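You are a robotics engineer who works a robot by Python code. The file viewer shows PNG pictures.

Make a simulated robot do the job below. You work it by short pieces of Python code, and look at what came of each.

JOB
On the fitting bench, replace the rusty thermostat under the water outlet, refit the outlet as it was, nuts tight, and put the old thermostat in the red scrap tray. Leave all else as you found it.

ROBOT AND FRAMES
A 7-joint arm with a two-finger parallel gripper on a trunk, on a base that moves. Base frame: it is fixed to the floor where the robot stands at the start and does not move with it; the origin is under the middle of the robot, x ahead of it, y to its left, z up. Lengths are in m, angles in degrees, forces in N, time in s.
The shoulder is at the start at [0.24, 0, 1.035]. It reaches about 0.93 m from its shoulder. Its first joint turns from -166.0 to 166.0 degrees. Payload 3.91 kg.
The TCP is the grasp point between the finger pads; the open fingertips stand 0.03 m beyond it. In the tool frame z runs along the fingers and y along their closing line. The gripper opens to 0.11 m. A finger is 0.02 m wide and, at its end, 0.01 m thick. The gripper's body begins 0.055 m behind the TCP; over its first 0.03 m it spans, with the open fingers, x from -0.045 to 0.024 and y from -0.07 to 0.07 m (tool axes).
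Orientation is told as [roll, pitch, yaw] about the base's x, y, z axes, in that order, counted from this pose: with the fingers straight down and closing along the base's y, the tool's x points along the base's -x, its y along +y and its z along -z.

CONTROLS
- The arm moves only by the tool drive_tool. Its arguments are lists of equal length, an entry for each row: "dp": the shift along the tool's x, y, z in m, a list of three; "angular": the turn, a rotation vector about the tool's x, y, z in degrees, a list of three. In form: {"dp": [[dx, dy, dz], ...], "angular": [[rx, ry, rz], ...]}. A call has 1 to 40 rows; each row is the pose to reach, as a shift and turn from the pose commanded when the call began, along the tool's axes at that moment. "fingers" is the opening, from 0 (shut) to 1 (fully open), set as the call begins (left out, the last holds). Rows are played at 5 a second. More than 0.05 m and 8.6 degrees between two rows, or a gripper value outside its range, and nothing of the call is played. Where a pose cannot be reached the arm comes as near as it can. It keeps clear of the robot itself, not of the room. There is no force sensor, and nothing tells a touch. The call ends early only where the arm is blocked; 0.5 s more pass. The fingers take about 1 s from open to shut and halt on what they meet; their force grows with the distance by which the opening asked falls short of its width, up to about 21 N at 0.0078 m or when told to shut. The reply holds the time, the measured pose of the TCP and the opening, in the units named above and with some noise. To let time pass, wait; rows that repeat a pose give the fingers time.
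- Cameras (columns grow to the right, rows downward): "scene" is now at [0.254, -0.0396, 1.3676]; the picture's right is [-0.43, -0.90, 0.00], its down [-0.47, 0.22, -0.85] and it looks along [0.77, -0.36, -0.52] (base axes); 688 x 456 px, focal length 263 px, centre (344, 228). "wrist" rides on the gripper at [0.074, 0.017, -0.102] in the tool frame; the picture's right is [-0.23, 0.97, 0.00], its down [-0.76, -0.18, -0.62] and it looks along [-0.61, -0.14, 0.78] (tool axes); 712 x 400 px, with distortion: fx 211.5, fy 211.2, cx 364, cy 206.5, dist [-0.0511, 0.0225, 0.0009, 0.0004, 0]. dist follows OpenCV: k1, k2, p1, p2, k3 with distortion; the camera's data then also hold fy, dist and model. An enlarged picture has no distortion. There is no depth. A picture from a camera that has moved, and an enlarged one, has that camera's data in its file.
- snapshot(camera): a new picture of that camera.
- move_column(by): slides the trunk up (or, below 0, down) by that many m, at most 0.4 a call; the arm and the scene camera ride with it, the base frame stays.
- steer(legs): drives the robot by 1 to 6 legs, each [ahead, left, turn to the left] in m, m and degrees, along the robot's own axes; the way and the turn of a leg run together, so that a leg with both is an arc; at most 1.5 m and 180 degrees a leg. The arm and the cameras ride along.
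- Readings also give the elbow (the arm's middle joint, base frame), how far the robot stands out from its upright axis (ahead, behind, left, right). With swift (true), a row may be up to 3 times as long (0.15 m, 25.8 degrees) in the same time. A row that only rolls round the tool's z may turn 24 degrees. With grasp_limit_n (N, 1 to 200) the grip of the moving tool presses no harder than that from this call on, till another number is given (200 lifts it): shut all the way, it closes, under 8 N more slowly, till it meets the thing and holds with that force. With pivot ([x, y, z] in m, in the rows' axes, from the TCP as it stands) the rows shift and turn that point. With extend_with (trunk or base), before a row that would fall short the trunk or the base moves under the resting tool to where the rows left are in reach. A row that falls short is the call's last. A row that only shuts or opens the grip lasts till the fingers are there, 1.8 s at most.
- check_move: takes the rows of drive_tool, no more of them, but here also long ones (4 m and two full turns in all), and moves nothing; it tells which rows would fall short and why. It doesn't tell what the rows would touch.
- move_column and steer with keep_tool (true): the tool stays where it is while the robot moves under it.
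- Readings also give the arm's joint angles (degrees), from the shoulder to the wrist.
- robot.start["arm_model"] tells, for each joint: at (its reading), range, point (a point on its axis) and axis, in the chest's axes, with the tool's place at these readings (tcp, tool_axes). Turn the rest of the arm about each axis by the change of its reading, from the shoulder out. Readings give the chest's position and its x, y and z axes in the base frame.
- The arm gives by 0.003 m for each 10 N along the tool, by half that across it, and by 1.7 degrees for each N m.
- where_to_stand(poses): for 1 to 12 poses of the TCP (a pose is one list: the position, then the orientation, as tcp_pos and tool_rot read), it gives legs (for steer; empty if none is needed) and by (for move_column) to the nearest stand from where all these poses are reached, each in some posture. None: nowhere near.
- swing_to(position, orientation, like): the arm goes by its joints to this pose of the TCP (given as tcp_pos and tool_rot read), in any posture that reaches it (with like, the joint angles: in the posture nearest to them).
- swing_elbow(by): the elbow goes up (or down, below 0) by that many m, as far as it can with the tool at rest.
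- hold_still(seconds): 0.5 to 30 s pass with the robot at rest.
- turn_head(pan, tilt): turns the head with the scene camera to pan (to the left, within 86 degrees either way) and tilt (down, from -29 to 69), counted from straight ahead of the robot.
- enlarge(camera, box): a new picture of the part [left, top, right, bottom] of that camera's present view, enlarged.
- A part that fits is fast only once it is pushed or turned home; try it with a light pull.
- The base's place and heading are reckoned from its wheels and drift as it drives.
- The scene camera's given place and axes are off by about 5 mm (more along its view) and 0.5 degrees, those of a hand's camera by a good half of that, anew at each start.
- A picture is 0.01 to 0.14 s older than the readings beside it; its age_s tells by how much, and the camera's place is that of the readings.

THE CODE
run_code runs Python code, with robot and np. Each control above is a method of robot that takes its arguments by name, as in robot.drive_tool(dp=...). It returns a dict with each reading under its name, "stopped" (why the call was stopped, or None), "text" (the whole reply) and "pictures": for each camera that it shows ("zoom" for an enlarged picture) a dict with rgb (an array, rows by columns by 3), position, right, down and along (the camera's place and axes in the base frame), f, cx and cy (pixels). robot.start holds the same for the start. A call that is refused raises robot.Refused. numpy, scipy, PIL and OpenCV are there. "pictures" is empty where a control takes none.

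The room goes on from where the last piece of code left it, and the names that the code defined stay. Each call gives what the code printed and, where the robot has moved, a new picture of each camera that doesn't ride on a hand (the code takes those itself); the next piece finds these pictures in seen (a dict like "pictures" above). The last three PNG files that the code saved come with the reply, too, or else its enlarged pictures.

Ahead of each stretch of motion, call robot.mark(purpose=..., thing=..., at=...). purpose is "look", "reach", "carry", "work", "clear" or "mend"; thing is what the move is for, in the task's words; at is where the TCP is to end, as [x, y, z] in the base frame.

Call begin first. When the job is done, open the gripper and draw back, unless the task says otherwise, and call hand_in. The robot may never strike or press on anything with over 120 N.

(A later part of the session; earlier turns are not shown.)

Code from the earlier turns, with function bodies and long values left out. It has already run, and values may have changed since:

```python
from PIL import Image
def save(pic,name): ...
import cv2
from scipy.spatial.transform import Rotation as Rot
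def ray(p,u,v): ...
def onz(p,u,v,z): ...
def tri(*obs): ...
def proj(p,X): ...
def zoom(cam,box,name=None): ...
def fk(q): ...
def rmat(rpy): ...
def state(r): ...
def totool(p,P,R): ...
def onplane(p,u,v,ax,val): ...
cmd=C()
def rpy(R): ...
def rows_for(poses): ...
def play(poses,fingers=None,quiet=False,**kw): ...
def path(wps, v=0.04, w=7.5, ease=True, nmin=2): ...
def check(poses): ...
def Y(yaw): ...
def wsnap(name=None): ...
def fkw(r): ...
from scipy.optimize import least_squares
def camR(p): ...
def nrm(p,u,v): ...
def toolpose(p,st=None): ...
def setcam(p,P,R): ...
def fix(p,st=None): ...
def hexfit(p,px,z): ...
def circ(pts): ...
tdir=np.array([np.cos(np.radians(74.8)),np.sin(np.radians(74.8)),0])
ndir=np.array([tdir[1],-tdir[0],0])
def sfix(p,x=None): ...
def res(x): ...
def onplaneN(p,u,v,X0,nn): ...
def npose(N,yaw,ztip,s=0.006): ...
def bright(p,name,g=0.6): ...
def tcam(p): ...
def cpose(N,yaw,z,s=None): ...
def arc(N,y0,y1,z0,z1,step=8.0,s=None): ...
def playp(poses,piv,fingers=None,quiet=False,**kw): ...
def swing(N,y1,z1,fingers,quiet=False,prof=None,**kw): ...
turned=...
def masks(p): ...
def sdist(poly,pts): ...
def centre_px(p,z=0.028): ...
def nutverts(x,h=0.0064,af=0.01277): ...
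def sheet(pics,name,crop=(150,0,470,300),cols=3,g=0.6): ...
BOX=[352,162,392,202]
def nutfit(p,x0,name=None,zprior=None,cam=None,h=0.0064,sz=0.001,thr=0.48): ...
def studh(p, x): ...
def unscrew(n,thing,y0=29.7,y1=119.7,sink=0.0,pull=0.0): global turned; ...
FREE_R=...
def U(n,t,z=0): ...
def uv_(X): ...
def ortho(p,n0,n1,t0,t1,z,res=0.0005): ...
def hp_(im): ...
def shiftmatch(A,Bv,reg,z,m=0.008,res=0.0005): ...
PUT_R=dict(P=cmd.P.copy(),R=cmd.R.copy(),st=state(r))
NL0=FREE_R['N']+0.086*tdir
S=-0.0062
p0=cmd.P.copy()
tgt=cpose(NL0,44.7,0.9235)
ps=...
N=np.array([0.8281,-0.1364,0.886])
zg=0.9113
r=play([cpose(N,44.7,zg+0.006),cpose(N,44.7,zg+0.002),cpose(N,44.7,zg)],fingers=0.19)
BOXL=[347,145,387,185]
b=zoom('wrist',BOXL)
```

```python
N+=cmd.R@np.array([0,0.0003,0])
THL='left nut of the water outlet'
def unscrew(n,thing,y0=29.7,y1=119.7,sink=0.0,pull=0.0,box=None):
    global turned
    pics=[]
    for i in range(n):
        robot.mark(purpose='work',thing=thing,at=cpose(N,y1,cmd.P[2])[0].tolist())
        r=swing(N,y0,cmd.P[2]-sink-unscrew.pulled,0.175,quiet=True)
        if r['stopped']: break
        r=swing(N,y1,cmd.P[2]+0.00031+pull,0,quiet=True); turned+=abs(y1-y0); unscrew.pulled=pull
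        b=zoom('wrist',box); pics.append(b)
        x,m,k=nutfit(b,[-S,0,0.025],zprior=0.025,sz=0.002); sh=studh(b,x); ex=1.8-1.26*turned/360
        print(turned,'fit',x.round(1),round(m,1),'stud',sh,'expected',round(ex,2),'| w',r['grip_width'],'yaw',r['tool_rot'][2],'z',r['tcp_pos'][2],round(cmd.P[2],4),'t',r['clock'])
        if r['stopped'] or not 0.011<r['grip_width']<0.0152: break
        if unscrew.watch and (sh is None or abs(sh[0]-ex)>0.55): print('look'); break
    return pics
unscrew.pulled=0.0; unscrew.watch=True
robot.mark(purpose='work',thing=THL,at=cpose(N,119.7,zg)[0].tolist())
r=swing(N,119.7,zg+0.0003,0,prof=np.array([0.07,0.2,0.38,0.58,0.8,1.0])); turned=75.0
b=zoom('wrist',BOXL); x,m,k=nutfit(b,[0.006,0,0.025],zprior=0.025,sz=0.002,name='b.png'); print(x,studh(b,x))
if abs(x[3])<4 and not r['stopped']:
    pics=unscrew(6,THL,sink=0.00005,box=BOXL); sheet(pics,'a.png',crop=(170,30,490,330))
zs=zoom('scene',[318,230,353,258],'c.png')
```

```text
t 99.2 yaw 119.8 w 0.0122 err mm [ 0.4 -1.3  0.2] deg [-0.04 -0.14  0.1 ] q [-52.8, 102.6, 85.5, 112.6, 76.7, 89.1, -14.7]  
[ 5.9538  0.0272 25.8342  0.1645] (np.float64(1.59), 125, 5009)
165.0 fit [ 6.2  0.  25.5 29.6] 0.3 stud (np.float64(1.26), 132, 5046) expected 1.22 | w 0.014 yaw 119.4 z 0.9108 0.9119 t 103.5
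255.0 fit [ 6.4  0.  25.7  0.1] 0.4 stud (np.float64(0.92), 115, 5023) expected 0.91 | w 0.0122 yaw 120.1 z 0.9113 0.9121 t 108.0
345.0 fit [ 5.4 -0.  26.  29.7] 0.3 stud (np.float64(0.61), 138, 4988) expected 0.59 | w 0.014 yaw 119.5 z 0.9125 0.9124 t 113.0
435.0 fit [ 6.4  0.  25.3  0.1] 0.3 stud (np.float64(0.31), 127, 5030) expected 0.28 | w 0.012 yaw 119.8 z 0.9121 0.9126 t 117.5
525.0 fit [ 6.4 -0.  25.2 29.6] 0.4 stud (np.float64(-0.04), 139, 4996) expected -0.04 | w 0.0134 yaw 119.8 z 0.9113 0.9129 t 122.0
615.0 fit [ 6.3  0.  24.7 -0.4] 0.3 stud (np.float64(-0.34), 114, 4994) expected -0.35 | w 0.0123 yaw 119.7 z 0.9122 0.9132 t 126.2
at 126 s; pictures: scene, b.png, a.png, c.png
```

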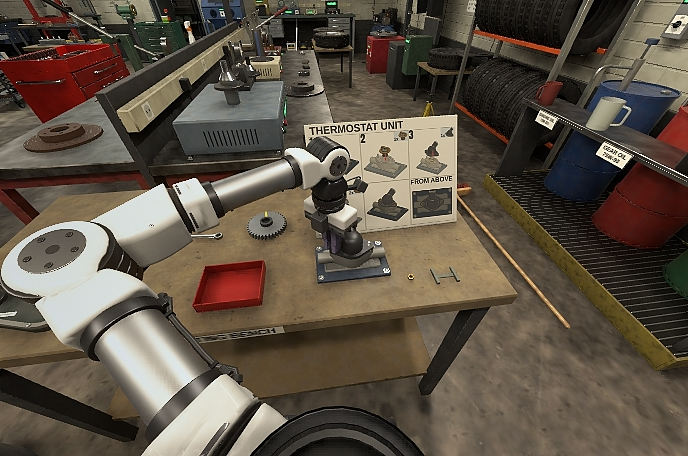

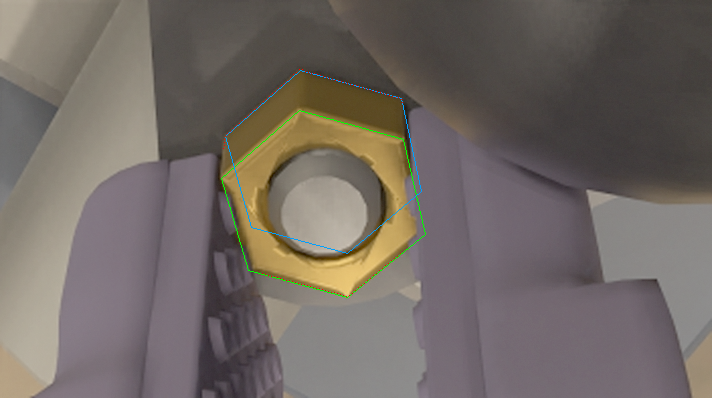

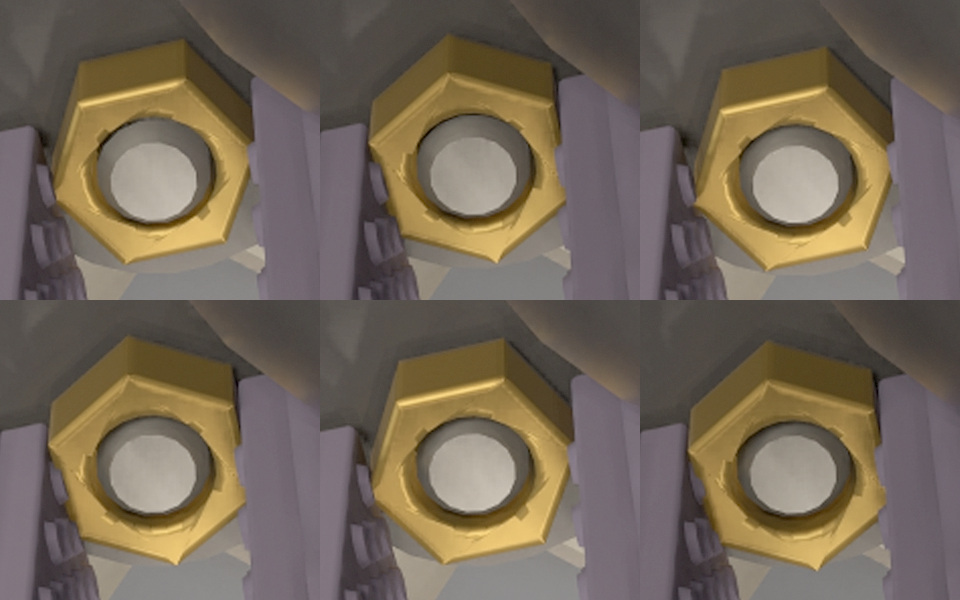

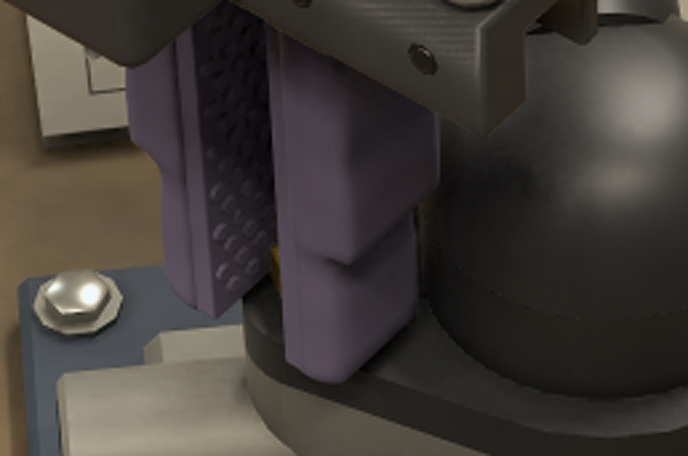

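```python
pics=unscrew(8,THL,sink=0.00002,box=BOXL)
if turned==1335 and not cmd.last['stopped']:
    S=-0.0054
    pics+=unscrew(1,THL,sink=0.0,box=BOXL)
    if turned==1425 and abs(studh(pics[-1],nutfit(pics[-1],[0.0054,0,0.025],zprior=0.025,sz=0.002)[0])[0]+3.2)<0.5:
        pics+=unscrew(1,THL,sink=0.0,pull=0.0013,box=BOXL)
sheet(pics[-6:],'a.png',crop=(170,30,490,330))
zs=zoom('scene',[318,228,353,256],'c.png')
```

```text
705.0 fit [ 6.2 -0.  25.6 29.4] 0.4 stud (np.float64(-0.68), 133, 4964) expected -0.67 | w 0.0139 yaw 120.0 z 0.9123 0.9135 t 130.8
795.0 fit [ 5.8 -0.  25.5 -0.2] 0.3 stud (np.float64(-0.97), 119, 4884) expected -0.98 | w 0.012 yaw 119.7 z 0.912 0.9137 t 135.3
885.0 fit [ 7.3 -0.  26.  29.7] 0.5 stud (np.float64(-1.28), 125, 4903) expected -1.3 | w 0.014 yaw 120.0 z 0.9136 0.914 t 139.9
975.0 fit [ 5.5 -0.  25.4 -0.1] 0.3 stud (np.float64(-1.59), 134, 4836) expected -1.61 | w 0.0124 yaw 119.7 z 0.9135 0.9143 t 144.5
1065.0 fit [  7.3  -0.   25.3 -29.6] 0.4 stud (np.float64(-1.92), 126, 4908) expected -1.93 | w 0.0139 yaw 119.9 z 0.9138 0.9146 t 149.0
1155.0 fit [ 6.1 -0.1 25.7 -0.1] 0.3 stud (np.float64(-2.22), 128, 4842) expected -2.24 | w 0.0123 yaw 119.8 z 0.9131 0.9149 t 153.3
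1245.0 fit [  6.9  -0.   25.2 -29.9] 0.3 stud (np.float64(-2.55), 113, 4854) expected -2.56 | w 0.0141 yaw 119.9 z 0.913 0.9152 t 157.9
1335.0 fit [ 6.4 -0.  25.3 -0.1] 0.3 stud (np.float64(-2.9), 130, 4773) expected -2.87 | w 0.0124 yaw 119.6 z 0.9144 0.9155 t 162.6
1425.0 fit [  5.6  -0.   25.2 -29.9] 0.4 stud (np.float64(-3.31), 123, 4590) expected -3.19 | w 0.0136 yaw 119.9 z 0.9153 0.9158 t 167.1
1515.0 fit [ 5.6 -0.  25.9 -0.3] 0.3 stud (np.float64(-6.38), 125, 2914) expected -3.5 | w 0.0124 yaw 119.7 z 0.9166 0.9174 t 171.8
look
at 172 s; pictures: scene, a.png, c.png
```

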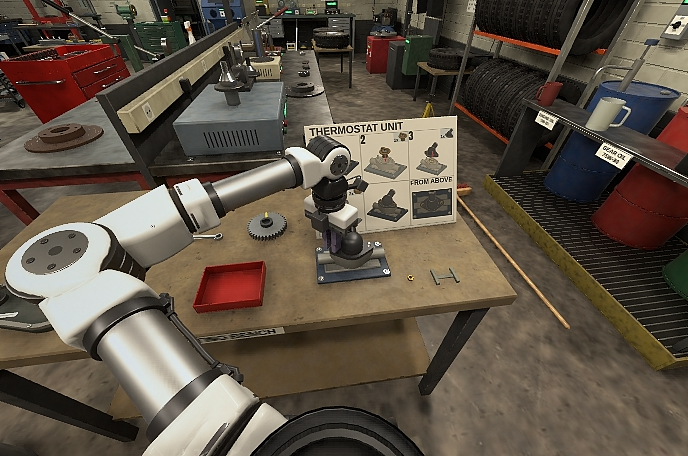

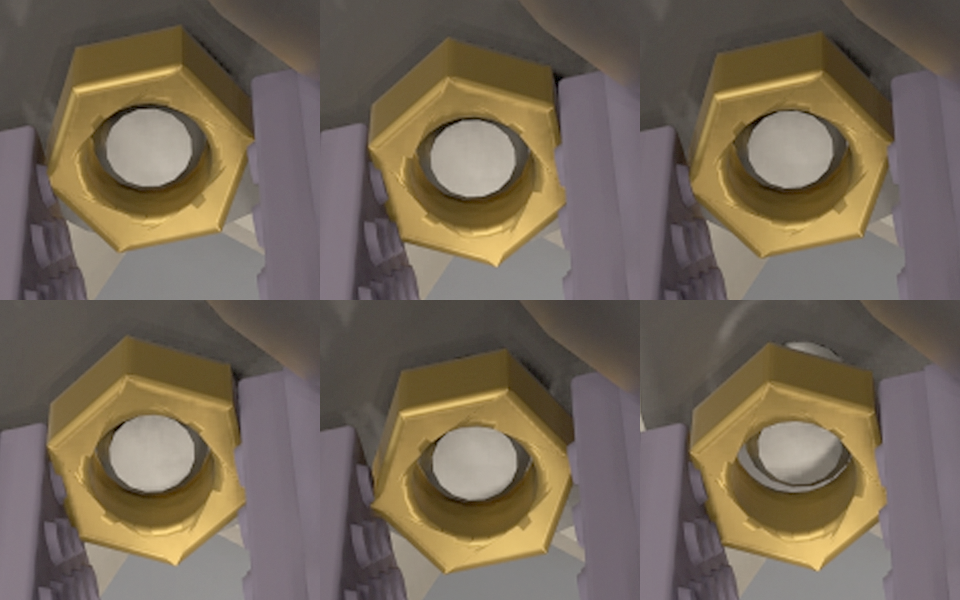

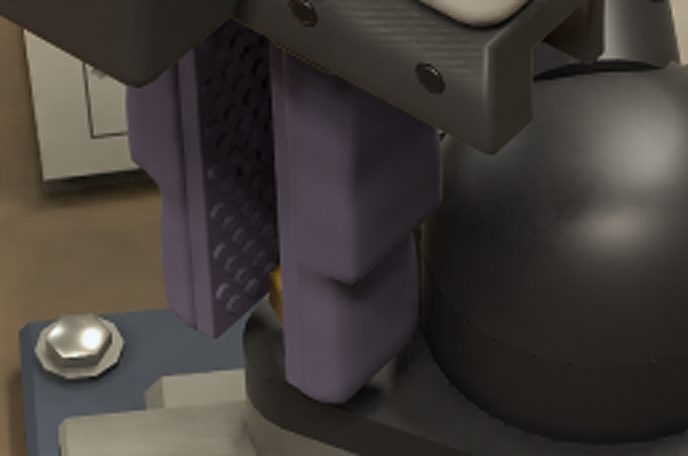

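```python
FREE_L=dict(P=cmd.P.copy(),R=cmd.R.copy(),N=N.copy(),S=S,st=state(cmd.last),pic=pics[-1],prev=pics[-2],q=cmd.last['joint angles'])
Sn=sfix(seen['scene'])
for n_,(u,v) in dict(trayFR=(262,305),trayBR=(265,262),trayFL=(194,308),trayBL=(205,267)).items(): print(n_,uv_(onz(Sn,u,v,0.84)))
SPOT_L=U(-0.07,0.135)
p0=cmd.P.copy()
tgt=cpose(SPOT_L,119.7,0.8522)
ps=path([(p0+[0,0,0.016],cmd.R),((p0*0.45+tgt[0]*0.55)*[1,1,0]+[0,0,p0[2]+0.014],cmd.R),(tgt[0]+[0,0,0.02],cmd.R)],v=0.025,ease=False)
ps+=[(tgt[0]+[0,0,dz],tgt[1]) for dz in (0.009,0.003,0.0)]
print(len(ps),check(ps))
for P_,R_ in ps: print(uv_(P_))
robot.mark(purpose='carry',thing=THL,at=tgt[0].tolist())
r=play(ps)
b=zoom('wrist',BOXL); print(nutfit(b,[0.006,0,0.025],name='a.png',thr=0.58))
zs=zoom('scene',[265,262,310,297],'c.png')
PUT_L=dict(P=cmd.P.copy(),R=cmd.R.copy(),st=state(r))
```

```text
trayFR [-0.1069  0.2095  0.84  ]
trayBR [0.0162 0.2144 0.84  ]
trayFL [-0.0951  0.3525  0.84  ]
trayBL [0.0193 0.3587 0.84  ]
10 every row is in reach
[-0.0044  0.0496  0.9334]
[-0.017   0.0658  0.9329]
[-0.035  0.089  0.932]
[-0.0475  0.105   0.9293]
[-0.0576  0.118   0.9171]
[-0.0665  0.1294  0.897 ]
[-0.0738  0.1388  0.8722]
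[-0.0738  0.1388  0.8612]
[-0.0738  0.1388  0.8552]
[-0.0738  0.1388  0.8522]
t 174.1 tcp [0.7805, -0.0272, 0.8518] [0.2, -0.1, 119.7] w 0.0124 err mm [-0.5 -1.3 -0.4] deg [-0.01  0.22  0.  ] q [-71.7, 95.5, 89.0, 127.0, 84.9, 87.6, -9.7]  
(array([ 5.8627,  0.0101, 25.4323, -0.4334]), 0.3039904777545157, 380)
at 174 s; pictures: scene, a.png, c.png
```

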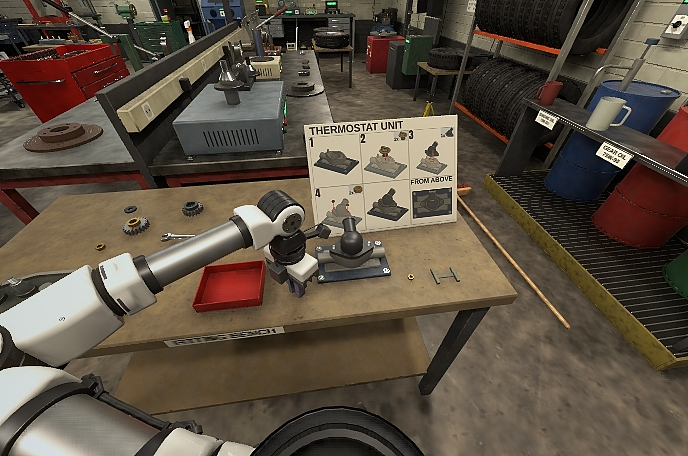

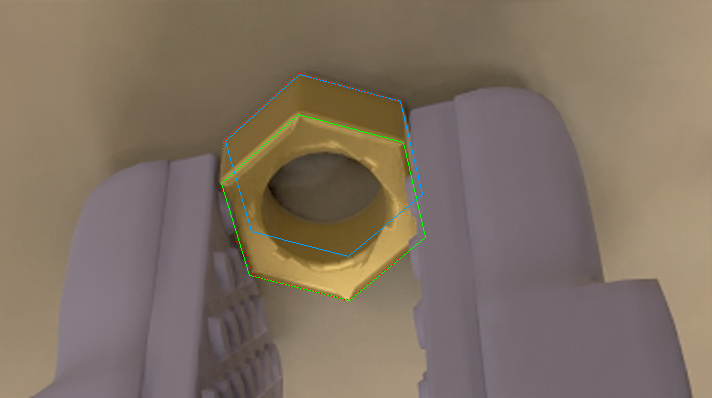

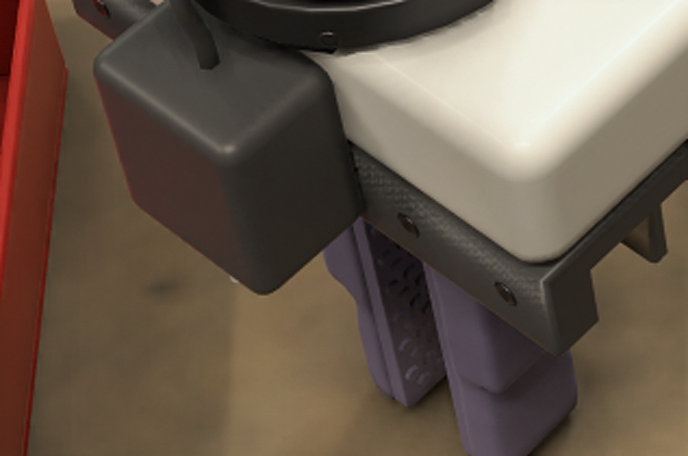

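```python
robot.mark(purpose='clear',thing=THL,at=cmd.P.tolist())
r=play([(cmd.P.copy(),cmd.R.copy())],fingers=0.2)
b=zoom('wrist',BOXL); print(nutfit(b,[0.006,0,0.025],name='a.png',thr=0.58)); PUT_L['pic']=b
DC=(FREE_R['N']+FREE_L['N'])/2; print(DC, np.linalg.norm((FREE_R['N']-FREE_L['N'])[:2]))
YO=10.0
p0=cmd.P.copy()
tgt=(np.array([DC[0],DC[1],0.948]),Y(YO))
ps=path([(p0+[0,0,0.035],Y(114)),(U(-0.06,0.115,0.955),Y(85)),(U(-0.015,0.03,0.982),Y(30)),(np.array([DC[0],DC[1],0.97]),Y(YO+2)),tgt],v=0.04,w=8)
print(len(ps),check(ps))
for P_,R_ in ps: print(uv_(P_),rpy(R_).round(0))
```

```text
t 174.9 tcp [0.7787, -0.0269, 0.8504] [0.1, -0.1, 119.7] w 0.0221 err mm [-2.3 -1.  -1.8] deg [0.04 0.14 0.  ] q [-71.7, 95.5, 89.1, 127.1, 85.1, 87.5, -9.7]  
(array([ 5.9302, -0.0385, 24.2332,  0.1357]), 0.44414539575902623, 627)
[ 0.8166 -0.1777  0.8862] 0.08600553634510823
17 every row is in reach
[-0.0738  0.1388  0.8722] [  0.   0. 117.]
[-0.0734  0.1381  0.9002] [  0.   0. 110.]
[-0.0708  0.1337  0.9219] [  0.   0. 103.]
[-0.0667  0.1266  0.9393] [ 0.  0. 96.]
[-0.062   0.1185  0.9515] [ 0.  0. 88.]
[-0.0575  0.1106  0.9584] [ 0.  0. 81.]
[-0.0525  0.1012  0.9641] [ 0.  0. 74.]
[-0.0468  0.0906  0.9692] [ 0.  0. 66.]
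[-0.0407  0.0789  0.9736] [ 0.  0. 59.]
[-0.0343  0.0667  0.9771] [ 0.  0. 52.]
[-0.0278  0.0543  0.9798] [ 0.  0. 45.]
[-0.0214  0.042   0.9814] [ 0.  0. 37.]
[-0.0151  0.0302  0.982 ] [ 0.  0. 30.]
[-0.0075  0.0161  0.9802] [ 0.  0. 23.]
[-0.0008  0.0037  0.9745] [ 0.  0. 16.]
[0.0003 0.0017 0.9633] [ 0.  0. 11.]
[0.0003 0.0017 0.948 ] [ 0.  0. 10.]
at 175 s; pictures: scene, a.png
```

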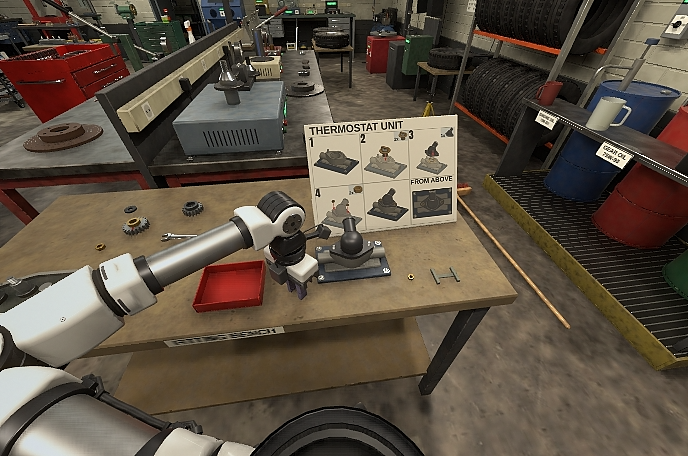

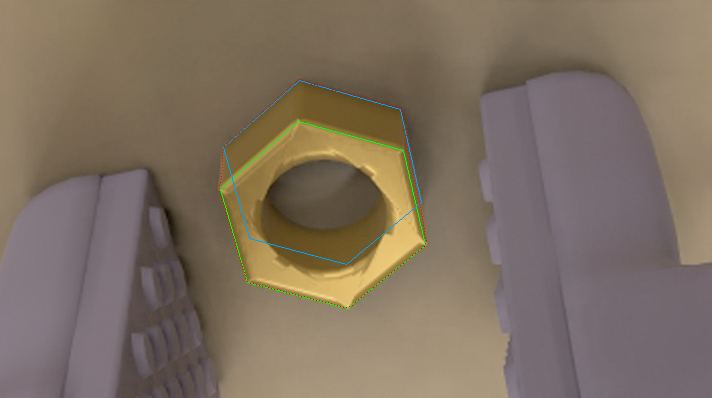

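```python
THO='water outlet'
robot.mark(purpose='reach',thing=THO,at=tgt[0].tolist())
r=play(ps,fingers=0.62); st12=state(r)
W12=wsnap('a.png')
Z12=zoom('wrist',[270,100,460,230]); bright(Z12,'b.png')
zs=zoom('scene',[310,205,400,285],'c.png')
```

```text
t 178.8 tcp [0.8166, -0.1786, 0.9477] [0.2, 0.1, 9.9] w 0.0676 err mm [-0.  -0.9 -0.3] deg [ 0.18  0.13 -0.1 ] q [-45.2, 100.5, 80.1, 109.0, 76.7, 96.0, 90.1]
at 179 s; pictures: scene, a.png, b.png, c.png
```

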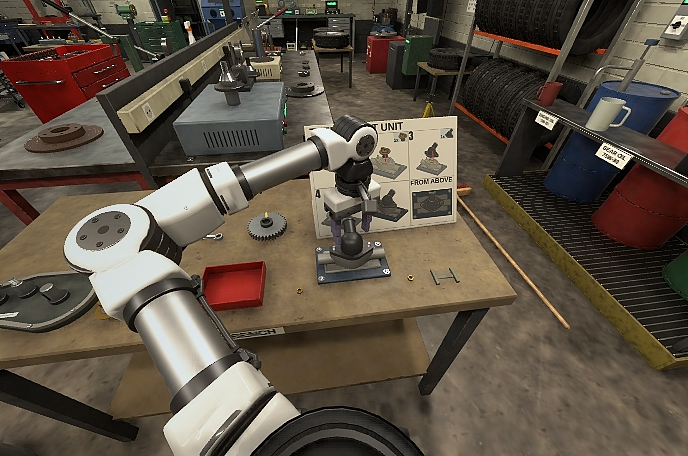

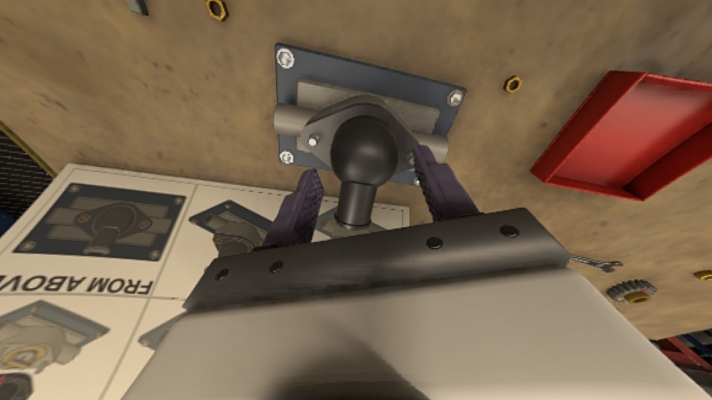

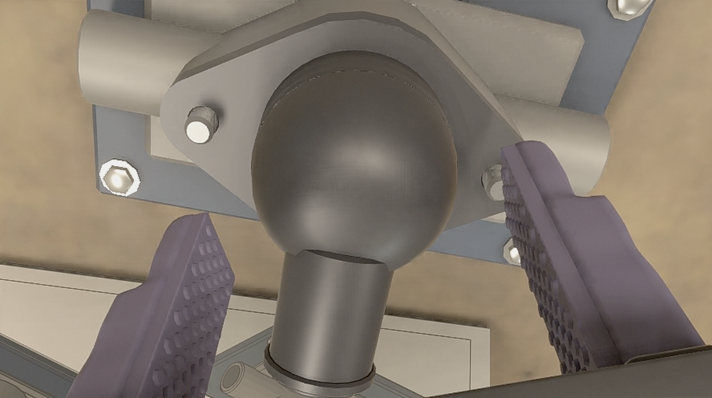

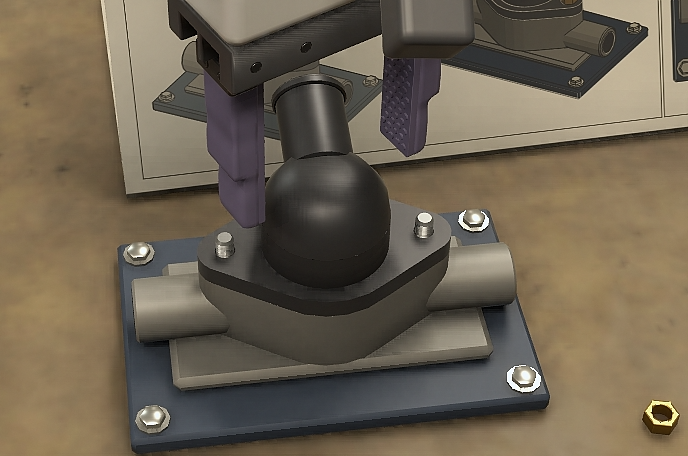

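```python
t12=tcam(Z12)
zst=0.948-(0.8793+0.0083)
a=onz(t12,198,131,zst); b_=onz(t12,498,190,zst); print(a,b_,(a+b_)/2,np.linalg.norm(a-b_))
def ring(c,r,n=60):
    a=np.linspace(0,2*np.pi,n); return np.array(c)+np.c_[r*np.cos(a),r*np.sin(a),0*a]
def overlay(p,cam,curves,name,g=0.6):
    im=((np.asarray(p['rgb'])/255.)**g*255).astype(np.uint8).copy()
    for cv_ in curves:
        cv2.polylines(im,[np.round(proj(cam,cv_)*4-2).astype(np.int32)],False,(0,255,0),1,cv2.LINE_AA,2)
    Image.fromarray(im).save(name)
zfl=0.948-0.8793
tt_=cmd.R.T@tdir
overlay(Z12,t12,[ring([0,0,zfl],0.027),ring([0,0,zfl-0.017],0.027),ring(tt_*0.043+[0,0,zst],0.0028),ring(-tt_*0.043+[0,0,zst],0.0028)],'a.png')
```

```text
[ 0.0187 -0.0394  0.0604] [-0.0171  0.0372  0.0604] [ 0.0008 -0.0011  0.0604] 0.08447670240801344
at 179 s; pictures: a.png
```

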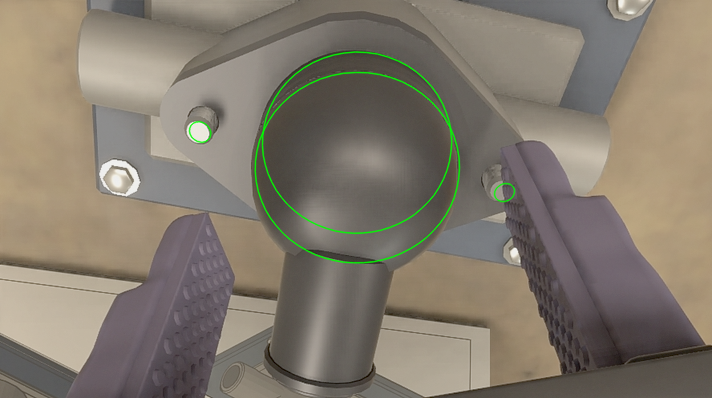

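```python
G0=np.array([DC[0],DC[1],0.9128])+cmd.R@np.array([0,-0.0004,0])
robot.mark(purpose='reach',thing=THO,at=G0.tolist())
r=play([(G0+[0,0,dz],Y(YO)) for dz in (0.024,0.011,0.003,0)])
Zo0=zoom('wrist',[270,100,460,230])
r=play([(G0,Y(YO))],fingers=0)
REF_O=dict(P=cmd.P.copy(),R=cmd.R.copy(),st=state(r),full=wsnap(),z=zoom('wrist',[270,100,460,230]),zs=zoom('wrist',[280,130,340,185]),zf=zoom('wrist',[320,105,420,175]),sc=zoom('scene',[310,205,400,285]))
bright(REF_O['z'],'a.png'); bright(REF_O['zs'],'b.png'); save(REF_O['sc'],'c.png')
```

```text
t 179.9 tcp [0.8168, -0.1768, 0.9124] [0.2, 0.1, 10.0] w 0.0676 err mm [ 0.1  1.3 -0.4] deg [ 0.18  0.13 -0.  ] q [-45.6, 98.0, 83.5, 110.7, 80.1, 93.3, 89.6]  
t 181.2 tcp [0.8175, -0.1783, 0.9109] [0.0, 0.2, 9.8] w 0.0547 err mm [ 0.8 -0.2 -1.9] deg [-0.03  0.2  -0.2 ] q [-45.6, 98.0, 83.5, 110.6, 80.1, 93.2, 89.7]
at 181 s; pictures: scene, a.png, b.png, c.png
```

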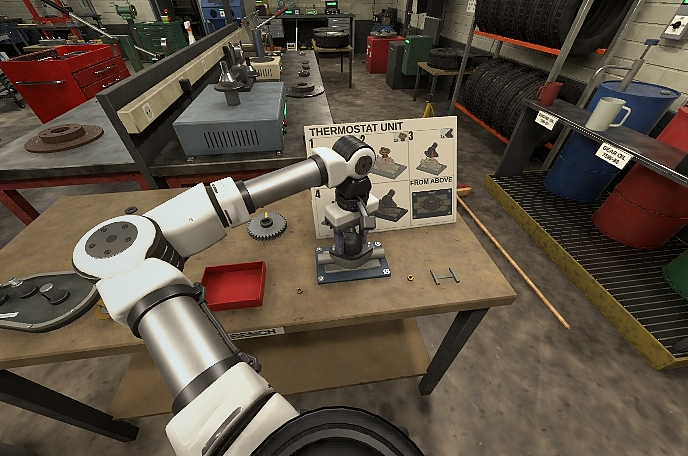

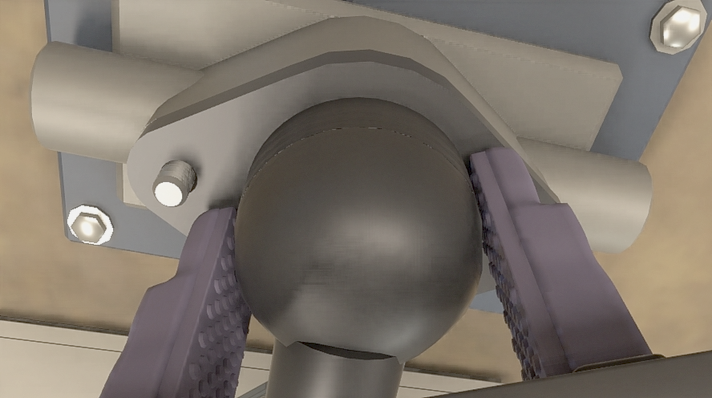

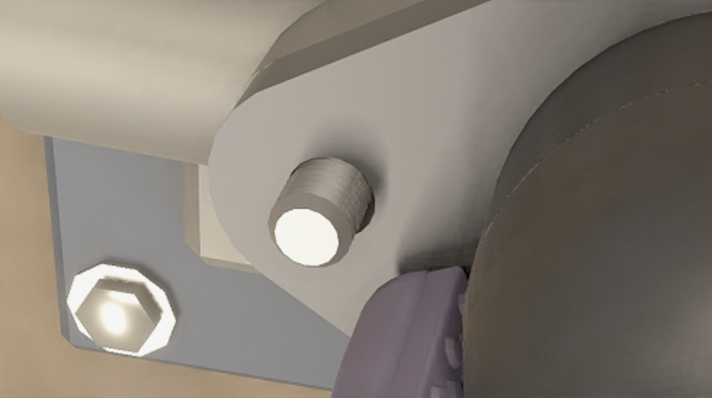

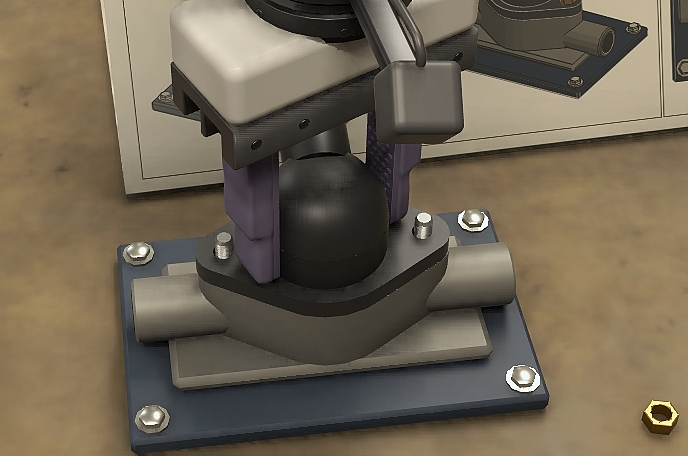

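```python
robot.mark(purpose='carry',thing=THO,at=(G0+[0,0,0.04]).tolist())
r=play([(G0+[0,0,dz],Y(YO)) for dz in (0.002,0.007,0.014,0.023,0.033,0.04)])
UP_O=dict(P=cmd.P.copy(),R=cmd.R.copy(),st=state(r),full=wsnap(),z=zoom('wrist',[270,100,460,230]),zs=zoom('wrist',[280,130,340,185]),sc=zoom('scene',[310,205,400,285]))
bright(UP_O['z'],'a.png'); bright(UP_O['zs'],'b.png'); save(UP_O['sc'],'c.png')
```

```text
t 182.8 tcp [0.8162, -0.1807, 0.9511] [0.0, 0.2, 9.8] w 0.0547 err mm [-0.5 -2.6 -1.7] deg [-0.03  0.2  -0.2 ] q [-45.1, 100.8, 79.6, 108.8, 76.2, 96.1, 90.1]
at 183 s; pictures: scene, a.png, b.png, c.png
```

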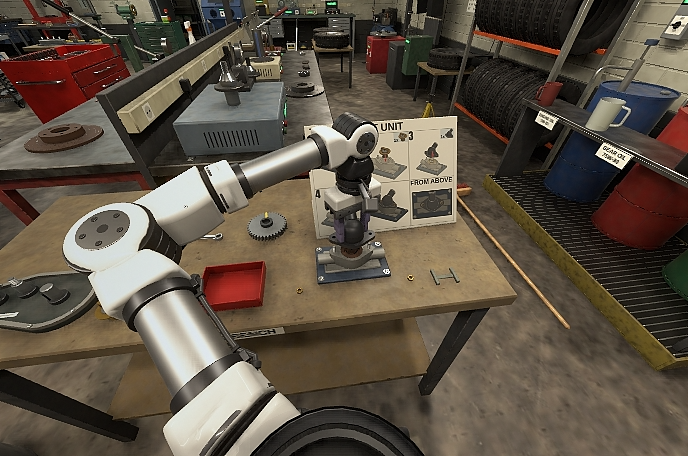

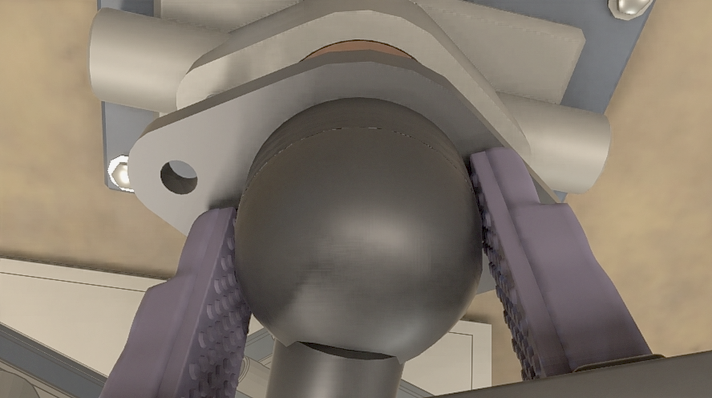

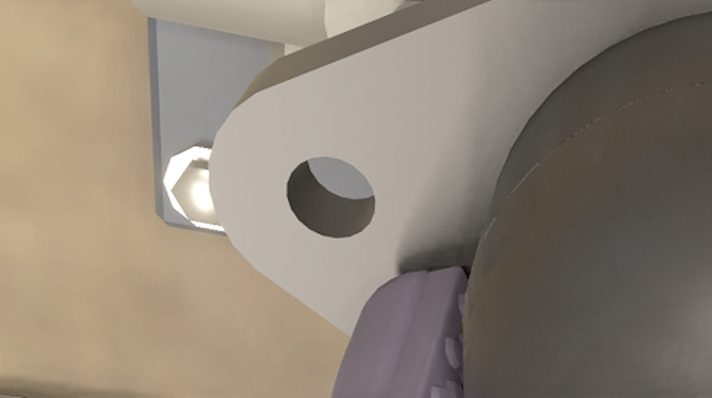

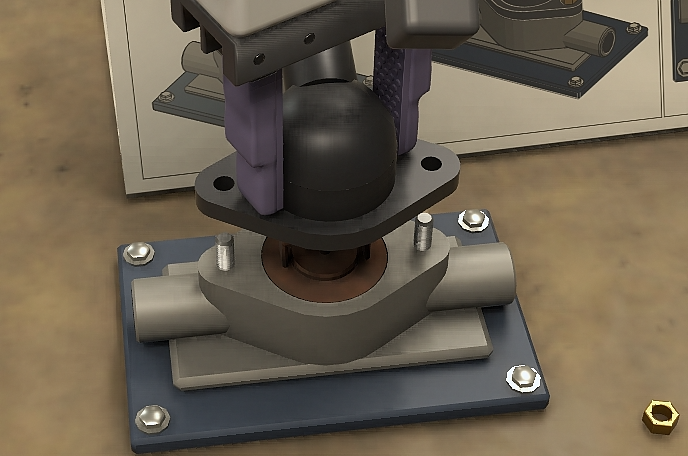

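```python
th=tcam(UP_O['zs'])
T=onz(th,333,238,0.0335); o,d=ray(th,346,199); s=((T-o)[:2]@d[:2])/(d[:2]@d[:2]); thick=(o+s*d)[2]-0.0335; print('thick',thick,'hole',onz(th,331,197,0.0335),np.linalg.norm(onz(th,287,192,0.0335)-onz(th,375,203,0.0335)))
SPOT_O=U(0.005,-0.17)
zo=0.8196+0.008+0.0335
tgtP=np.array([SPOT_O[0],SPOT_O[1],zo])
p0=cmd.P.copy()
ps=path([(U(0.002,-0.07,0.957),Y(YO)),(U(0.005,-0.155,0.935),Y(YO)),(tgtP+[0,0,0.022],Y(YO))],v=0.035,ease=False)
ps=[(p0+(ps[0][0]-p0)*0.35,Y(YO))]+ps+[(tgtP+[0,0,dz],Y(YO)) for dz in (0.010,0.003,0.0)]
print(len(ps),check(ps))
for P_,R_ in ps: print(uv_(P_))
```

```text
thick 0.008444087899320246 hole [ 0.0181 -0.0389  0.0335] 0.008617197672178237
11 every row is in reach
[ 0.0007 -0.0094  0.954 ]
[ 0.001  -0.0294  0.9562]
[ 0.0017 -0.0597  0.957 ]
[ 0.0027 -0.0915  0.9556]
[ 0.004  -0.1258  0.9487]
[ 0.0049 -0.1516  0.9378]
[ 0.0051 -0.1641  0.918 ]
[ 0.005  -0.17    0.8831]
[ 0.005  -0.17    0.8711]
[ 0.005  -0.17    0.8641]
[ 0.005  -0.17    0.8611]
at 183 s; pictures: scene
```

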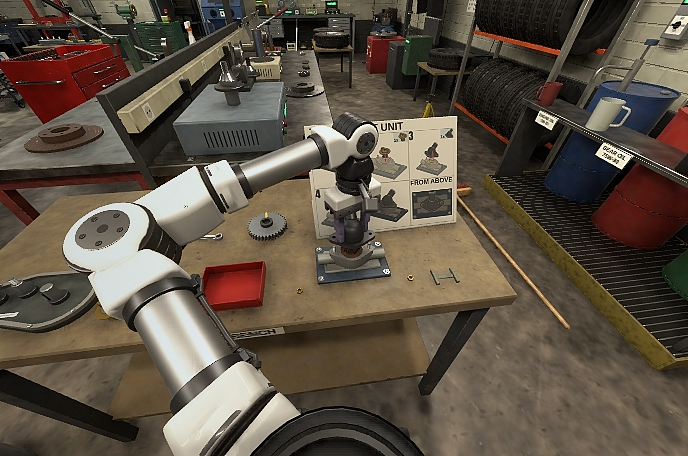

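```python
robot.mark(purpose='carry',thing=THO,at=tgtP.tolist())
r=play(ps)
PUT_O=dict(P=cmd.P.copy(),R=cmd.R.copy(),st=state(r),z=zoom('wrist',[270,100,460,230]),zs=zoom('wrist',[280,130,340,185]))
bright(PUT_O['zs'],'a.png')
zs=zoom('scene',[385,215,465,290],'b.png')
ZT=zoom('scene',[325,232,378,272],'c.png')
```

```text
t 185.2 tcp [0.7749, -0.3467, 0.862] [0.0, 0.2, 9.8] w 0.0547 err mm [-1.2 -2.1  0.9] deg [-0.03  0.2  -0.2 ] q [-19.7, 96.5, 91.3, 98.2, 83.6, 87.7, 77.2]
at 185 s; pictures: scene, a.png, b.png, c.png
```

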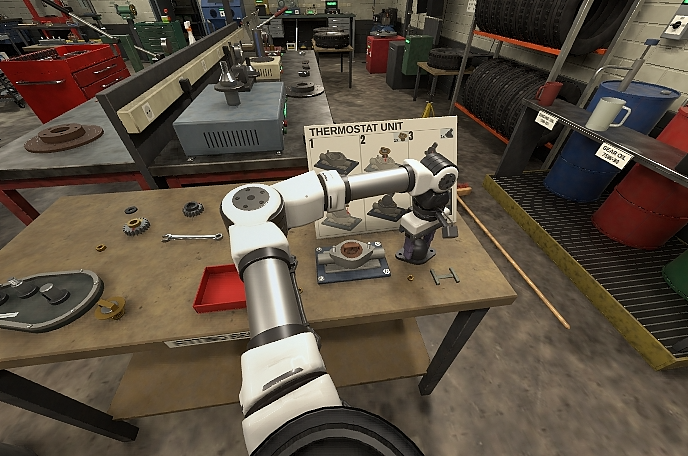

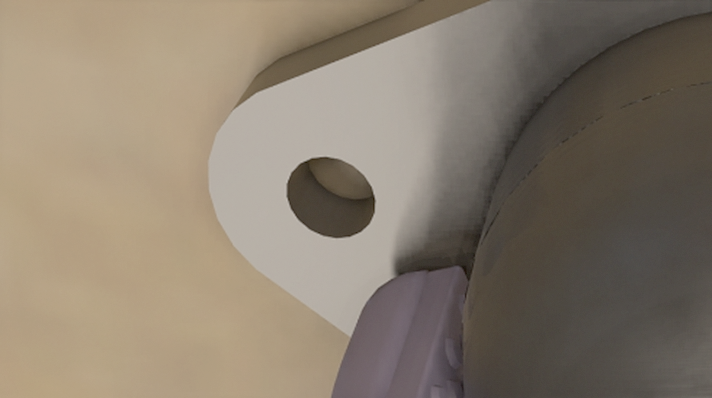

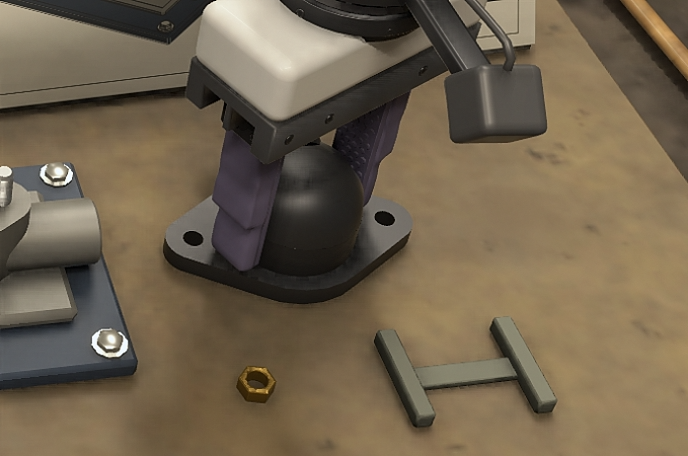

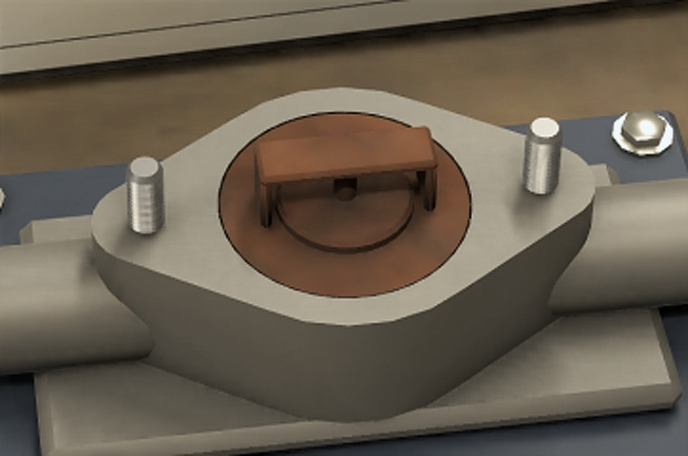

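```python
robot.mark(purpose='clear',thing=THO,at=cmd.P.tolist())
r=play([(cmd.P.copy(),cmd.R.copy())],fingers=0.6)
PUT_O['open']=zoom('wrist',[280,130,340,185]); PUT_O['openz']=zoom('wrist',[270,100,460,230]); bright(PUT_O['open'],'a.png')
# scene camera tied to the two stud tips (commanded coordinates)
ZH=0.8793-0.008; ZST=0.8793+0.0083
SRc=np.r_[FREE_R['N'][:2],ZST]; SLc=np.r_[FREE_L['N'][:2],ZST]
def tie(p,pairs):
    q=sfix(p)
    def f(d):
        q2=dict(q); q2['position']=q['position']+d
        return np.r_[np.concatenate([proj(q2,X)[0]-uv for uv,X in pairs])/1.5,d/0.004]
    d=least_squares(f,np.zeros(3)).x; q['position']=q['position']+d; print('tie shift',d*1000,f(d).round(1)); return q
zt_=tie(ZT,[((145,166),SLc),((545,127),SRc)])
for uv in [(219,208),(471,203),(345,112),(348,297)]: print('flange',uv_(onz(zt_,*uv,ZH)))
for uv in [(263,227),(436,210)]: print('leg',uv_(onz(zt_,*uv,ZH)))
for h in (0.013,0.015,0.017):
    print(h,[uv_(onz(zt_,*uv,ZH+h))[:2] for uv in [(255,141),(429,127),(437,162),(259,178)]])
```

```text
t 186.0 tcp [0.7756, -0.3472, 0.8606] [0.0, 0.2, 9.8] w 0.0665 err mm [-0.5 -2.6 -0.5] deg [-0.03  0.2  -0.2 ] q [-19.7, 96.4, 91.4, 98.2, 83.7, 87.6, 77.2]  
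tie shift [-1.2096  3.4327  1.8324] [ 8.4 -1.5  8.  -1.3 -0.3  0.9  0.5]
flange [0.0015 0.0289 0.8713]
flange [-0.0042 -0.025   0.8713]
flange [ 0.0269 -0.0024  0.8713]
flange [-0.0274  0.0053  0.8713]
leg [-0.0053  0.0202  0.8713]
leg [-0.0053 -0.0172  0.8713]
0.013 [array([0.0078, 0.0202]), array([ 0.007 , -0.0174]), array([-0.0036, -0.0173]), array([-0.0032,  0.0208])]
0.015 [array([0.0058, 0.0205]), array([ 0.005, -0.017]), array([-0.0055, -0.0169]), array([-0.0052,  0.021 ])]
0.017 [array([0.0038, 0.0207]), array([ 0.003 , -0.0166]), array([-0.0074, -0.0164]), array([-0.0071,  0.0213])]
at 186 s; pictures: scene, a.png
```

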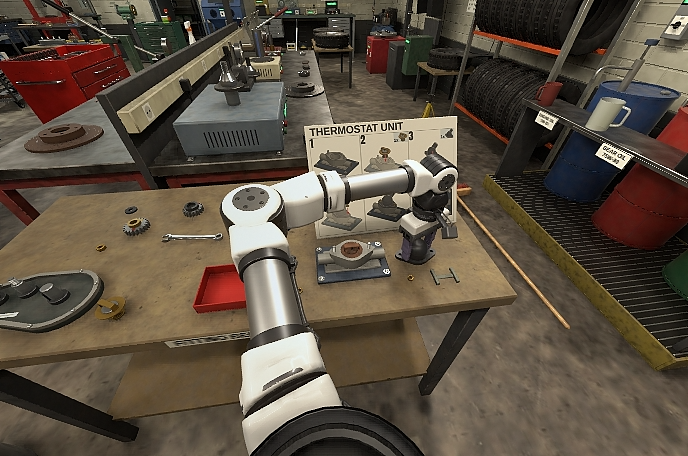

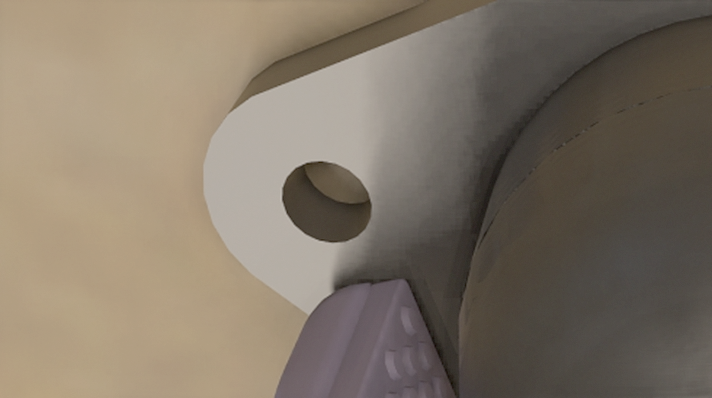

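```python
THT='rusty thermostat'
YT=-16.0
p0=cmd.P.copy()
tgt=(np.array([DC[0],DC[1],0.935]),Y(YT))
ps=path([(p0+[0,0,0.04],Y(YO)),(U(0.003,-0.13,0.94),Y(3)),(U(0.0,-0.04,0.948),Y(-11)),tgt],v=0.04)
print(len(ps),check(ps))
robot.mark(purpose='reach',thing=THT,at=tgt[0].tolist())
r=play(ps); st13=state(r)
Z13=zoom('wrist',[300,110,430,200]); bright(Z13,'a.png')
t13=tcam(Z13); zh=0.935-ZH
def rect(c,lx,ly,ang=0):
    Rz=Rot.from_euler('z',ang,degrees=True).as_matrix()
    return np.array(c)+np.array([[lx,ly,0],[-lx,ly,0],[-lx,-ly,0],[lx,-ly,0],[lx,ly,0]])/2@Rz.T
overlay(Z13,t13,[ring([0,0,zh],0.027),rect([0,0,zh-0.015],0.011,0.0375)],'b.png')
zs=zoom('scene',[385,215,465,290],'c.png')
```

```text
8 every row is in reach
t 188.0 tcp [0.8151, -0.1787, 0.9324] [0.2, -0.2, -15.9] w 0.0665 err mm [-1.5 -1.  -2.6] deg [ 0.14 -0.25  0.1 ] q [-45.4, 98.4, 80.8, 110.3, 79.1, 95.6, 115.2]
at 188 s; pictures: scene, a.png, b.png, c.png
```

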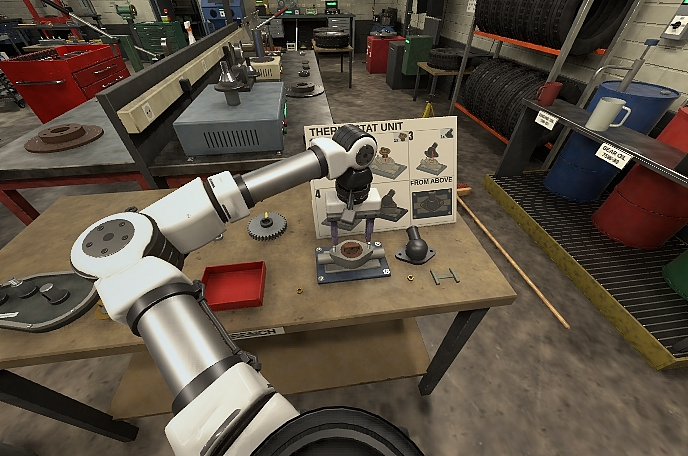

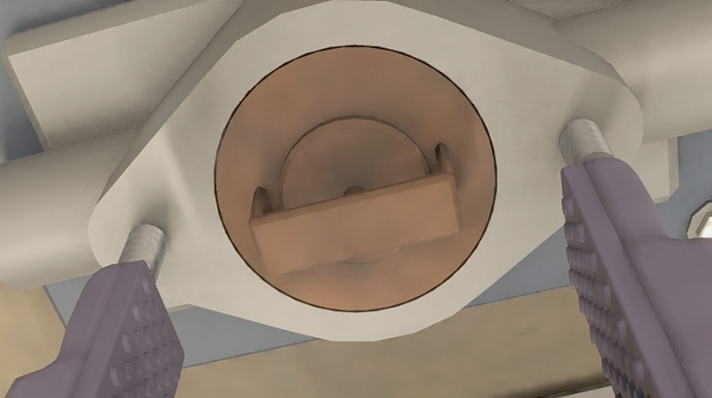

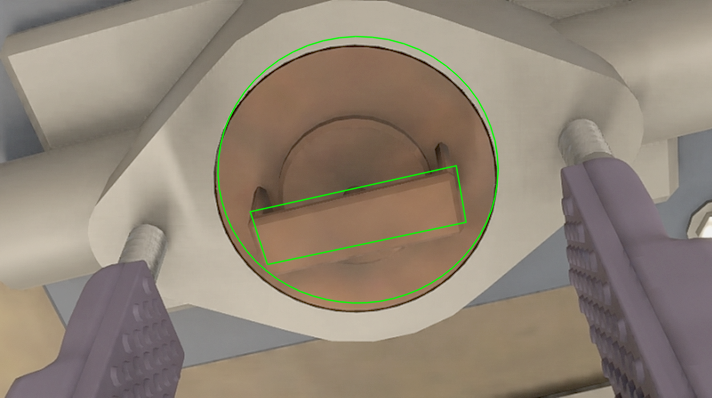

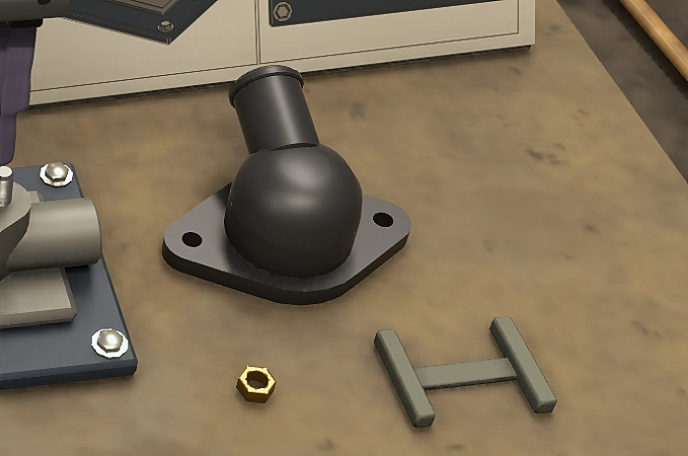

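```python
from scipy.ndimage import map_coordinates
def ringfit(p,cam,c0,r,mode='dark',rng=0.003,angs=None,fixz=False,fixr=True,name=None,it=2):
    img=cv2.GaussianBlur(np.asarray(p['rgb']).astype(np.float32),(0,0),1.0)
    g=img.mean(2); sat=(img[...,0]-img[...,2])/(img[...,0]+4)
    angs=np.radians(np.arange(0,360,5) if angs is None else np.array(angs)); c=np.array(c0,float)
    for k in range(it):
        pts=[]
        ds=np.linspace(-rng,rng,121)
        for a in angs:
            X=c+np.outer(r+ds,[np.cos(a),np.sin(a),0]); uv=proj(cam,X)-0.5
            if uv.min()<0 or uv[:,0].max()>g.shape[1]-1 or uv[:,1].max()>g.shape[0]-1: continue
            if mode=='dark': v=-map_coordinates(g,[uv[:,1],uv[:,0]],order=1)
            elif mode=='sat': v=-np.gradient(map_coordinates(sat,[uv[:,1],uv[:,0]],order=1))
            elif mode=='up': v=np.gradient(map_coordinates(g,[uv[:,1],uv[:,0]],order=1))
            elif mode=='edge': v=np.linalg.norm(np.gradient(np.stack([map_coordinates(img[...,j],[uv[:,1],uv[:,0]],order=1) for j in range(3)],1),axis=0),axis=1)
            pts.append(uv[np.argmax(v)]+0.5)
        pts=np.array(pts); od=[ray(cam,*q) for q in pts]; o=od[0][0]; D=np.array([d for _,d in od])
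        def f(x):
            z=c0[2] if fixz else x[2]/1e3; rr=r if fixr else x[3]/1e3
            X=o+D*((z-o[2])/D[:,2])[:,None]; return (np.linalg.norm(X[:,:2]-x[:2]/1e3,axis=1)-rr)*1e3
        s=least_squares(f,np.r_[c*1e3,r*1e3],loss='cauchy',f_scale=0.1)
        c=s.x[:3]/1e3; 
        if fixz: c[2]=c0[2]
        rr=r if fixr else s.x[3]/1e3; rng*=0.5
    if name: overlay(p,cam,[ring(c,rr)],name)
    return c*1e3,round(rr*1e3,2),round(float(np.median(np.abs(s.fun))),3),len(pts)
print(ringfit(Z13,t13,[-0.001,0,0.062],0.0272),ringfit(Z13,t13,[-0.001,0,0.0615],0.0272,fixz=True,fixr=False))
print([onz(t13,*uv,0.0465).round(4) for uv in [(251,223),(453,175),(461,232),(268,274)]])
```

```text
(array([-1.7701, -0.8935, 63.9255]), 27.2, 0.027, 72) (array([-0.6991, -0.6573, 61.5   ]), np.float64(26.81), 0.031, 72)
[array([ 0.0043, -0.0188,  0.0465]), array([0.005 , 0.0179, 0.0465]), array([-0.0061,  0.0176,  0.0465]), array([-0.0063, -0.0187,  0.0465])]
at 188 s; pictures: none, as the robot has not moved
```

```python
YT=-15.4
GT=np.array([DC[0],DC[1],0.9048])+cmd.R@np.array([-0.0005,-0.0004,0])
robot.mark(purpose='reach',thing=THT,at=GT.tolist())
r=play([(GT+[0,0,dz],Y(YT)) for dz in (0.029,0.026,0.02,0.011,0.003,0)],fingers=0.42)
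BOXT=[295,120,435,215]
Z14=zoom('wrist',BOXT); bright(Z14,'a.png'); st14=state(r)
print(ringfit(Z14,tcam(Z14),[0,0,0.0335],0.0272,angs=np.r_[-60:61:4,140:215:4]))
zs=zoom('scene',[325,225,378,272],'c.png')
```

```text
t 189.7 tcp [0.8161, -0.1803, 0.9039] [0.2, -0.2, -15.4] w 0.0465 err mm [-0.9 -2.1 -0.9] deg [ 0.14 -0.25  0.  ] q [-45.3, 96.6, 83.7, 111.1, 81.8, 93.6, 114.3]  
(array([-0.9779, -0.0309, 35.9088]), 27.2, 0.03, 50)
at 190 s; pictures: scene, a.png, c.png
```

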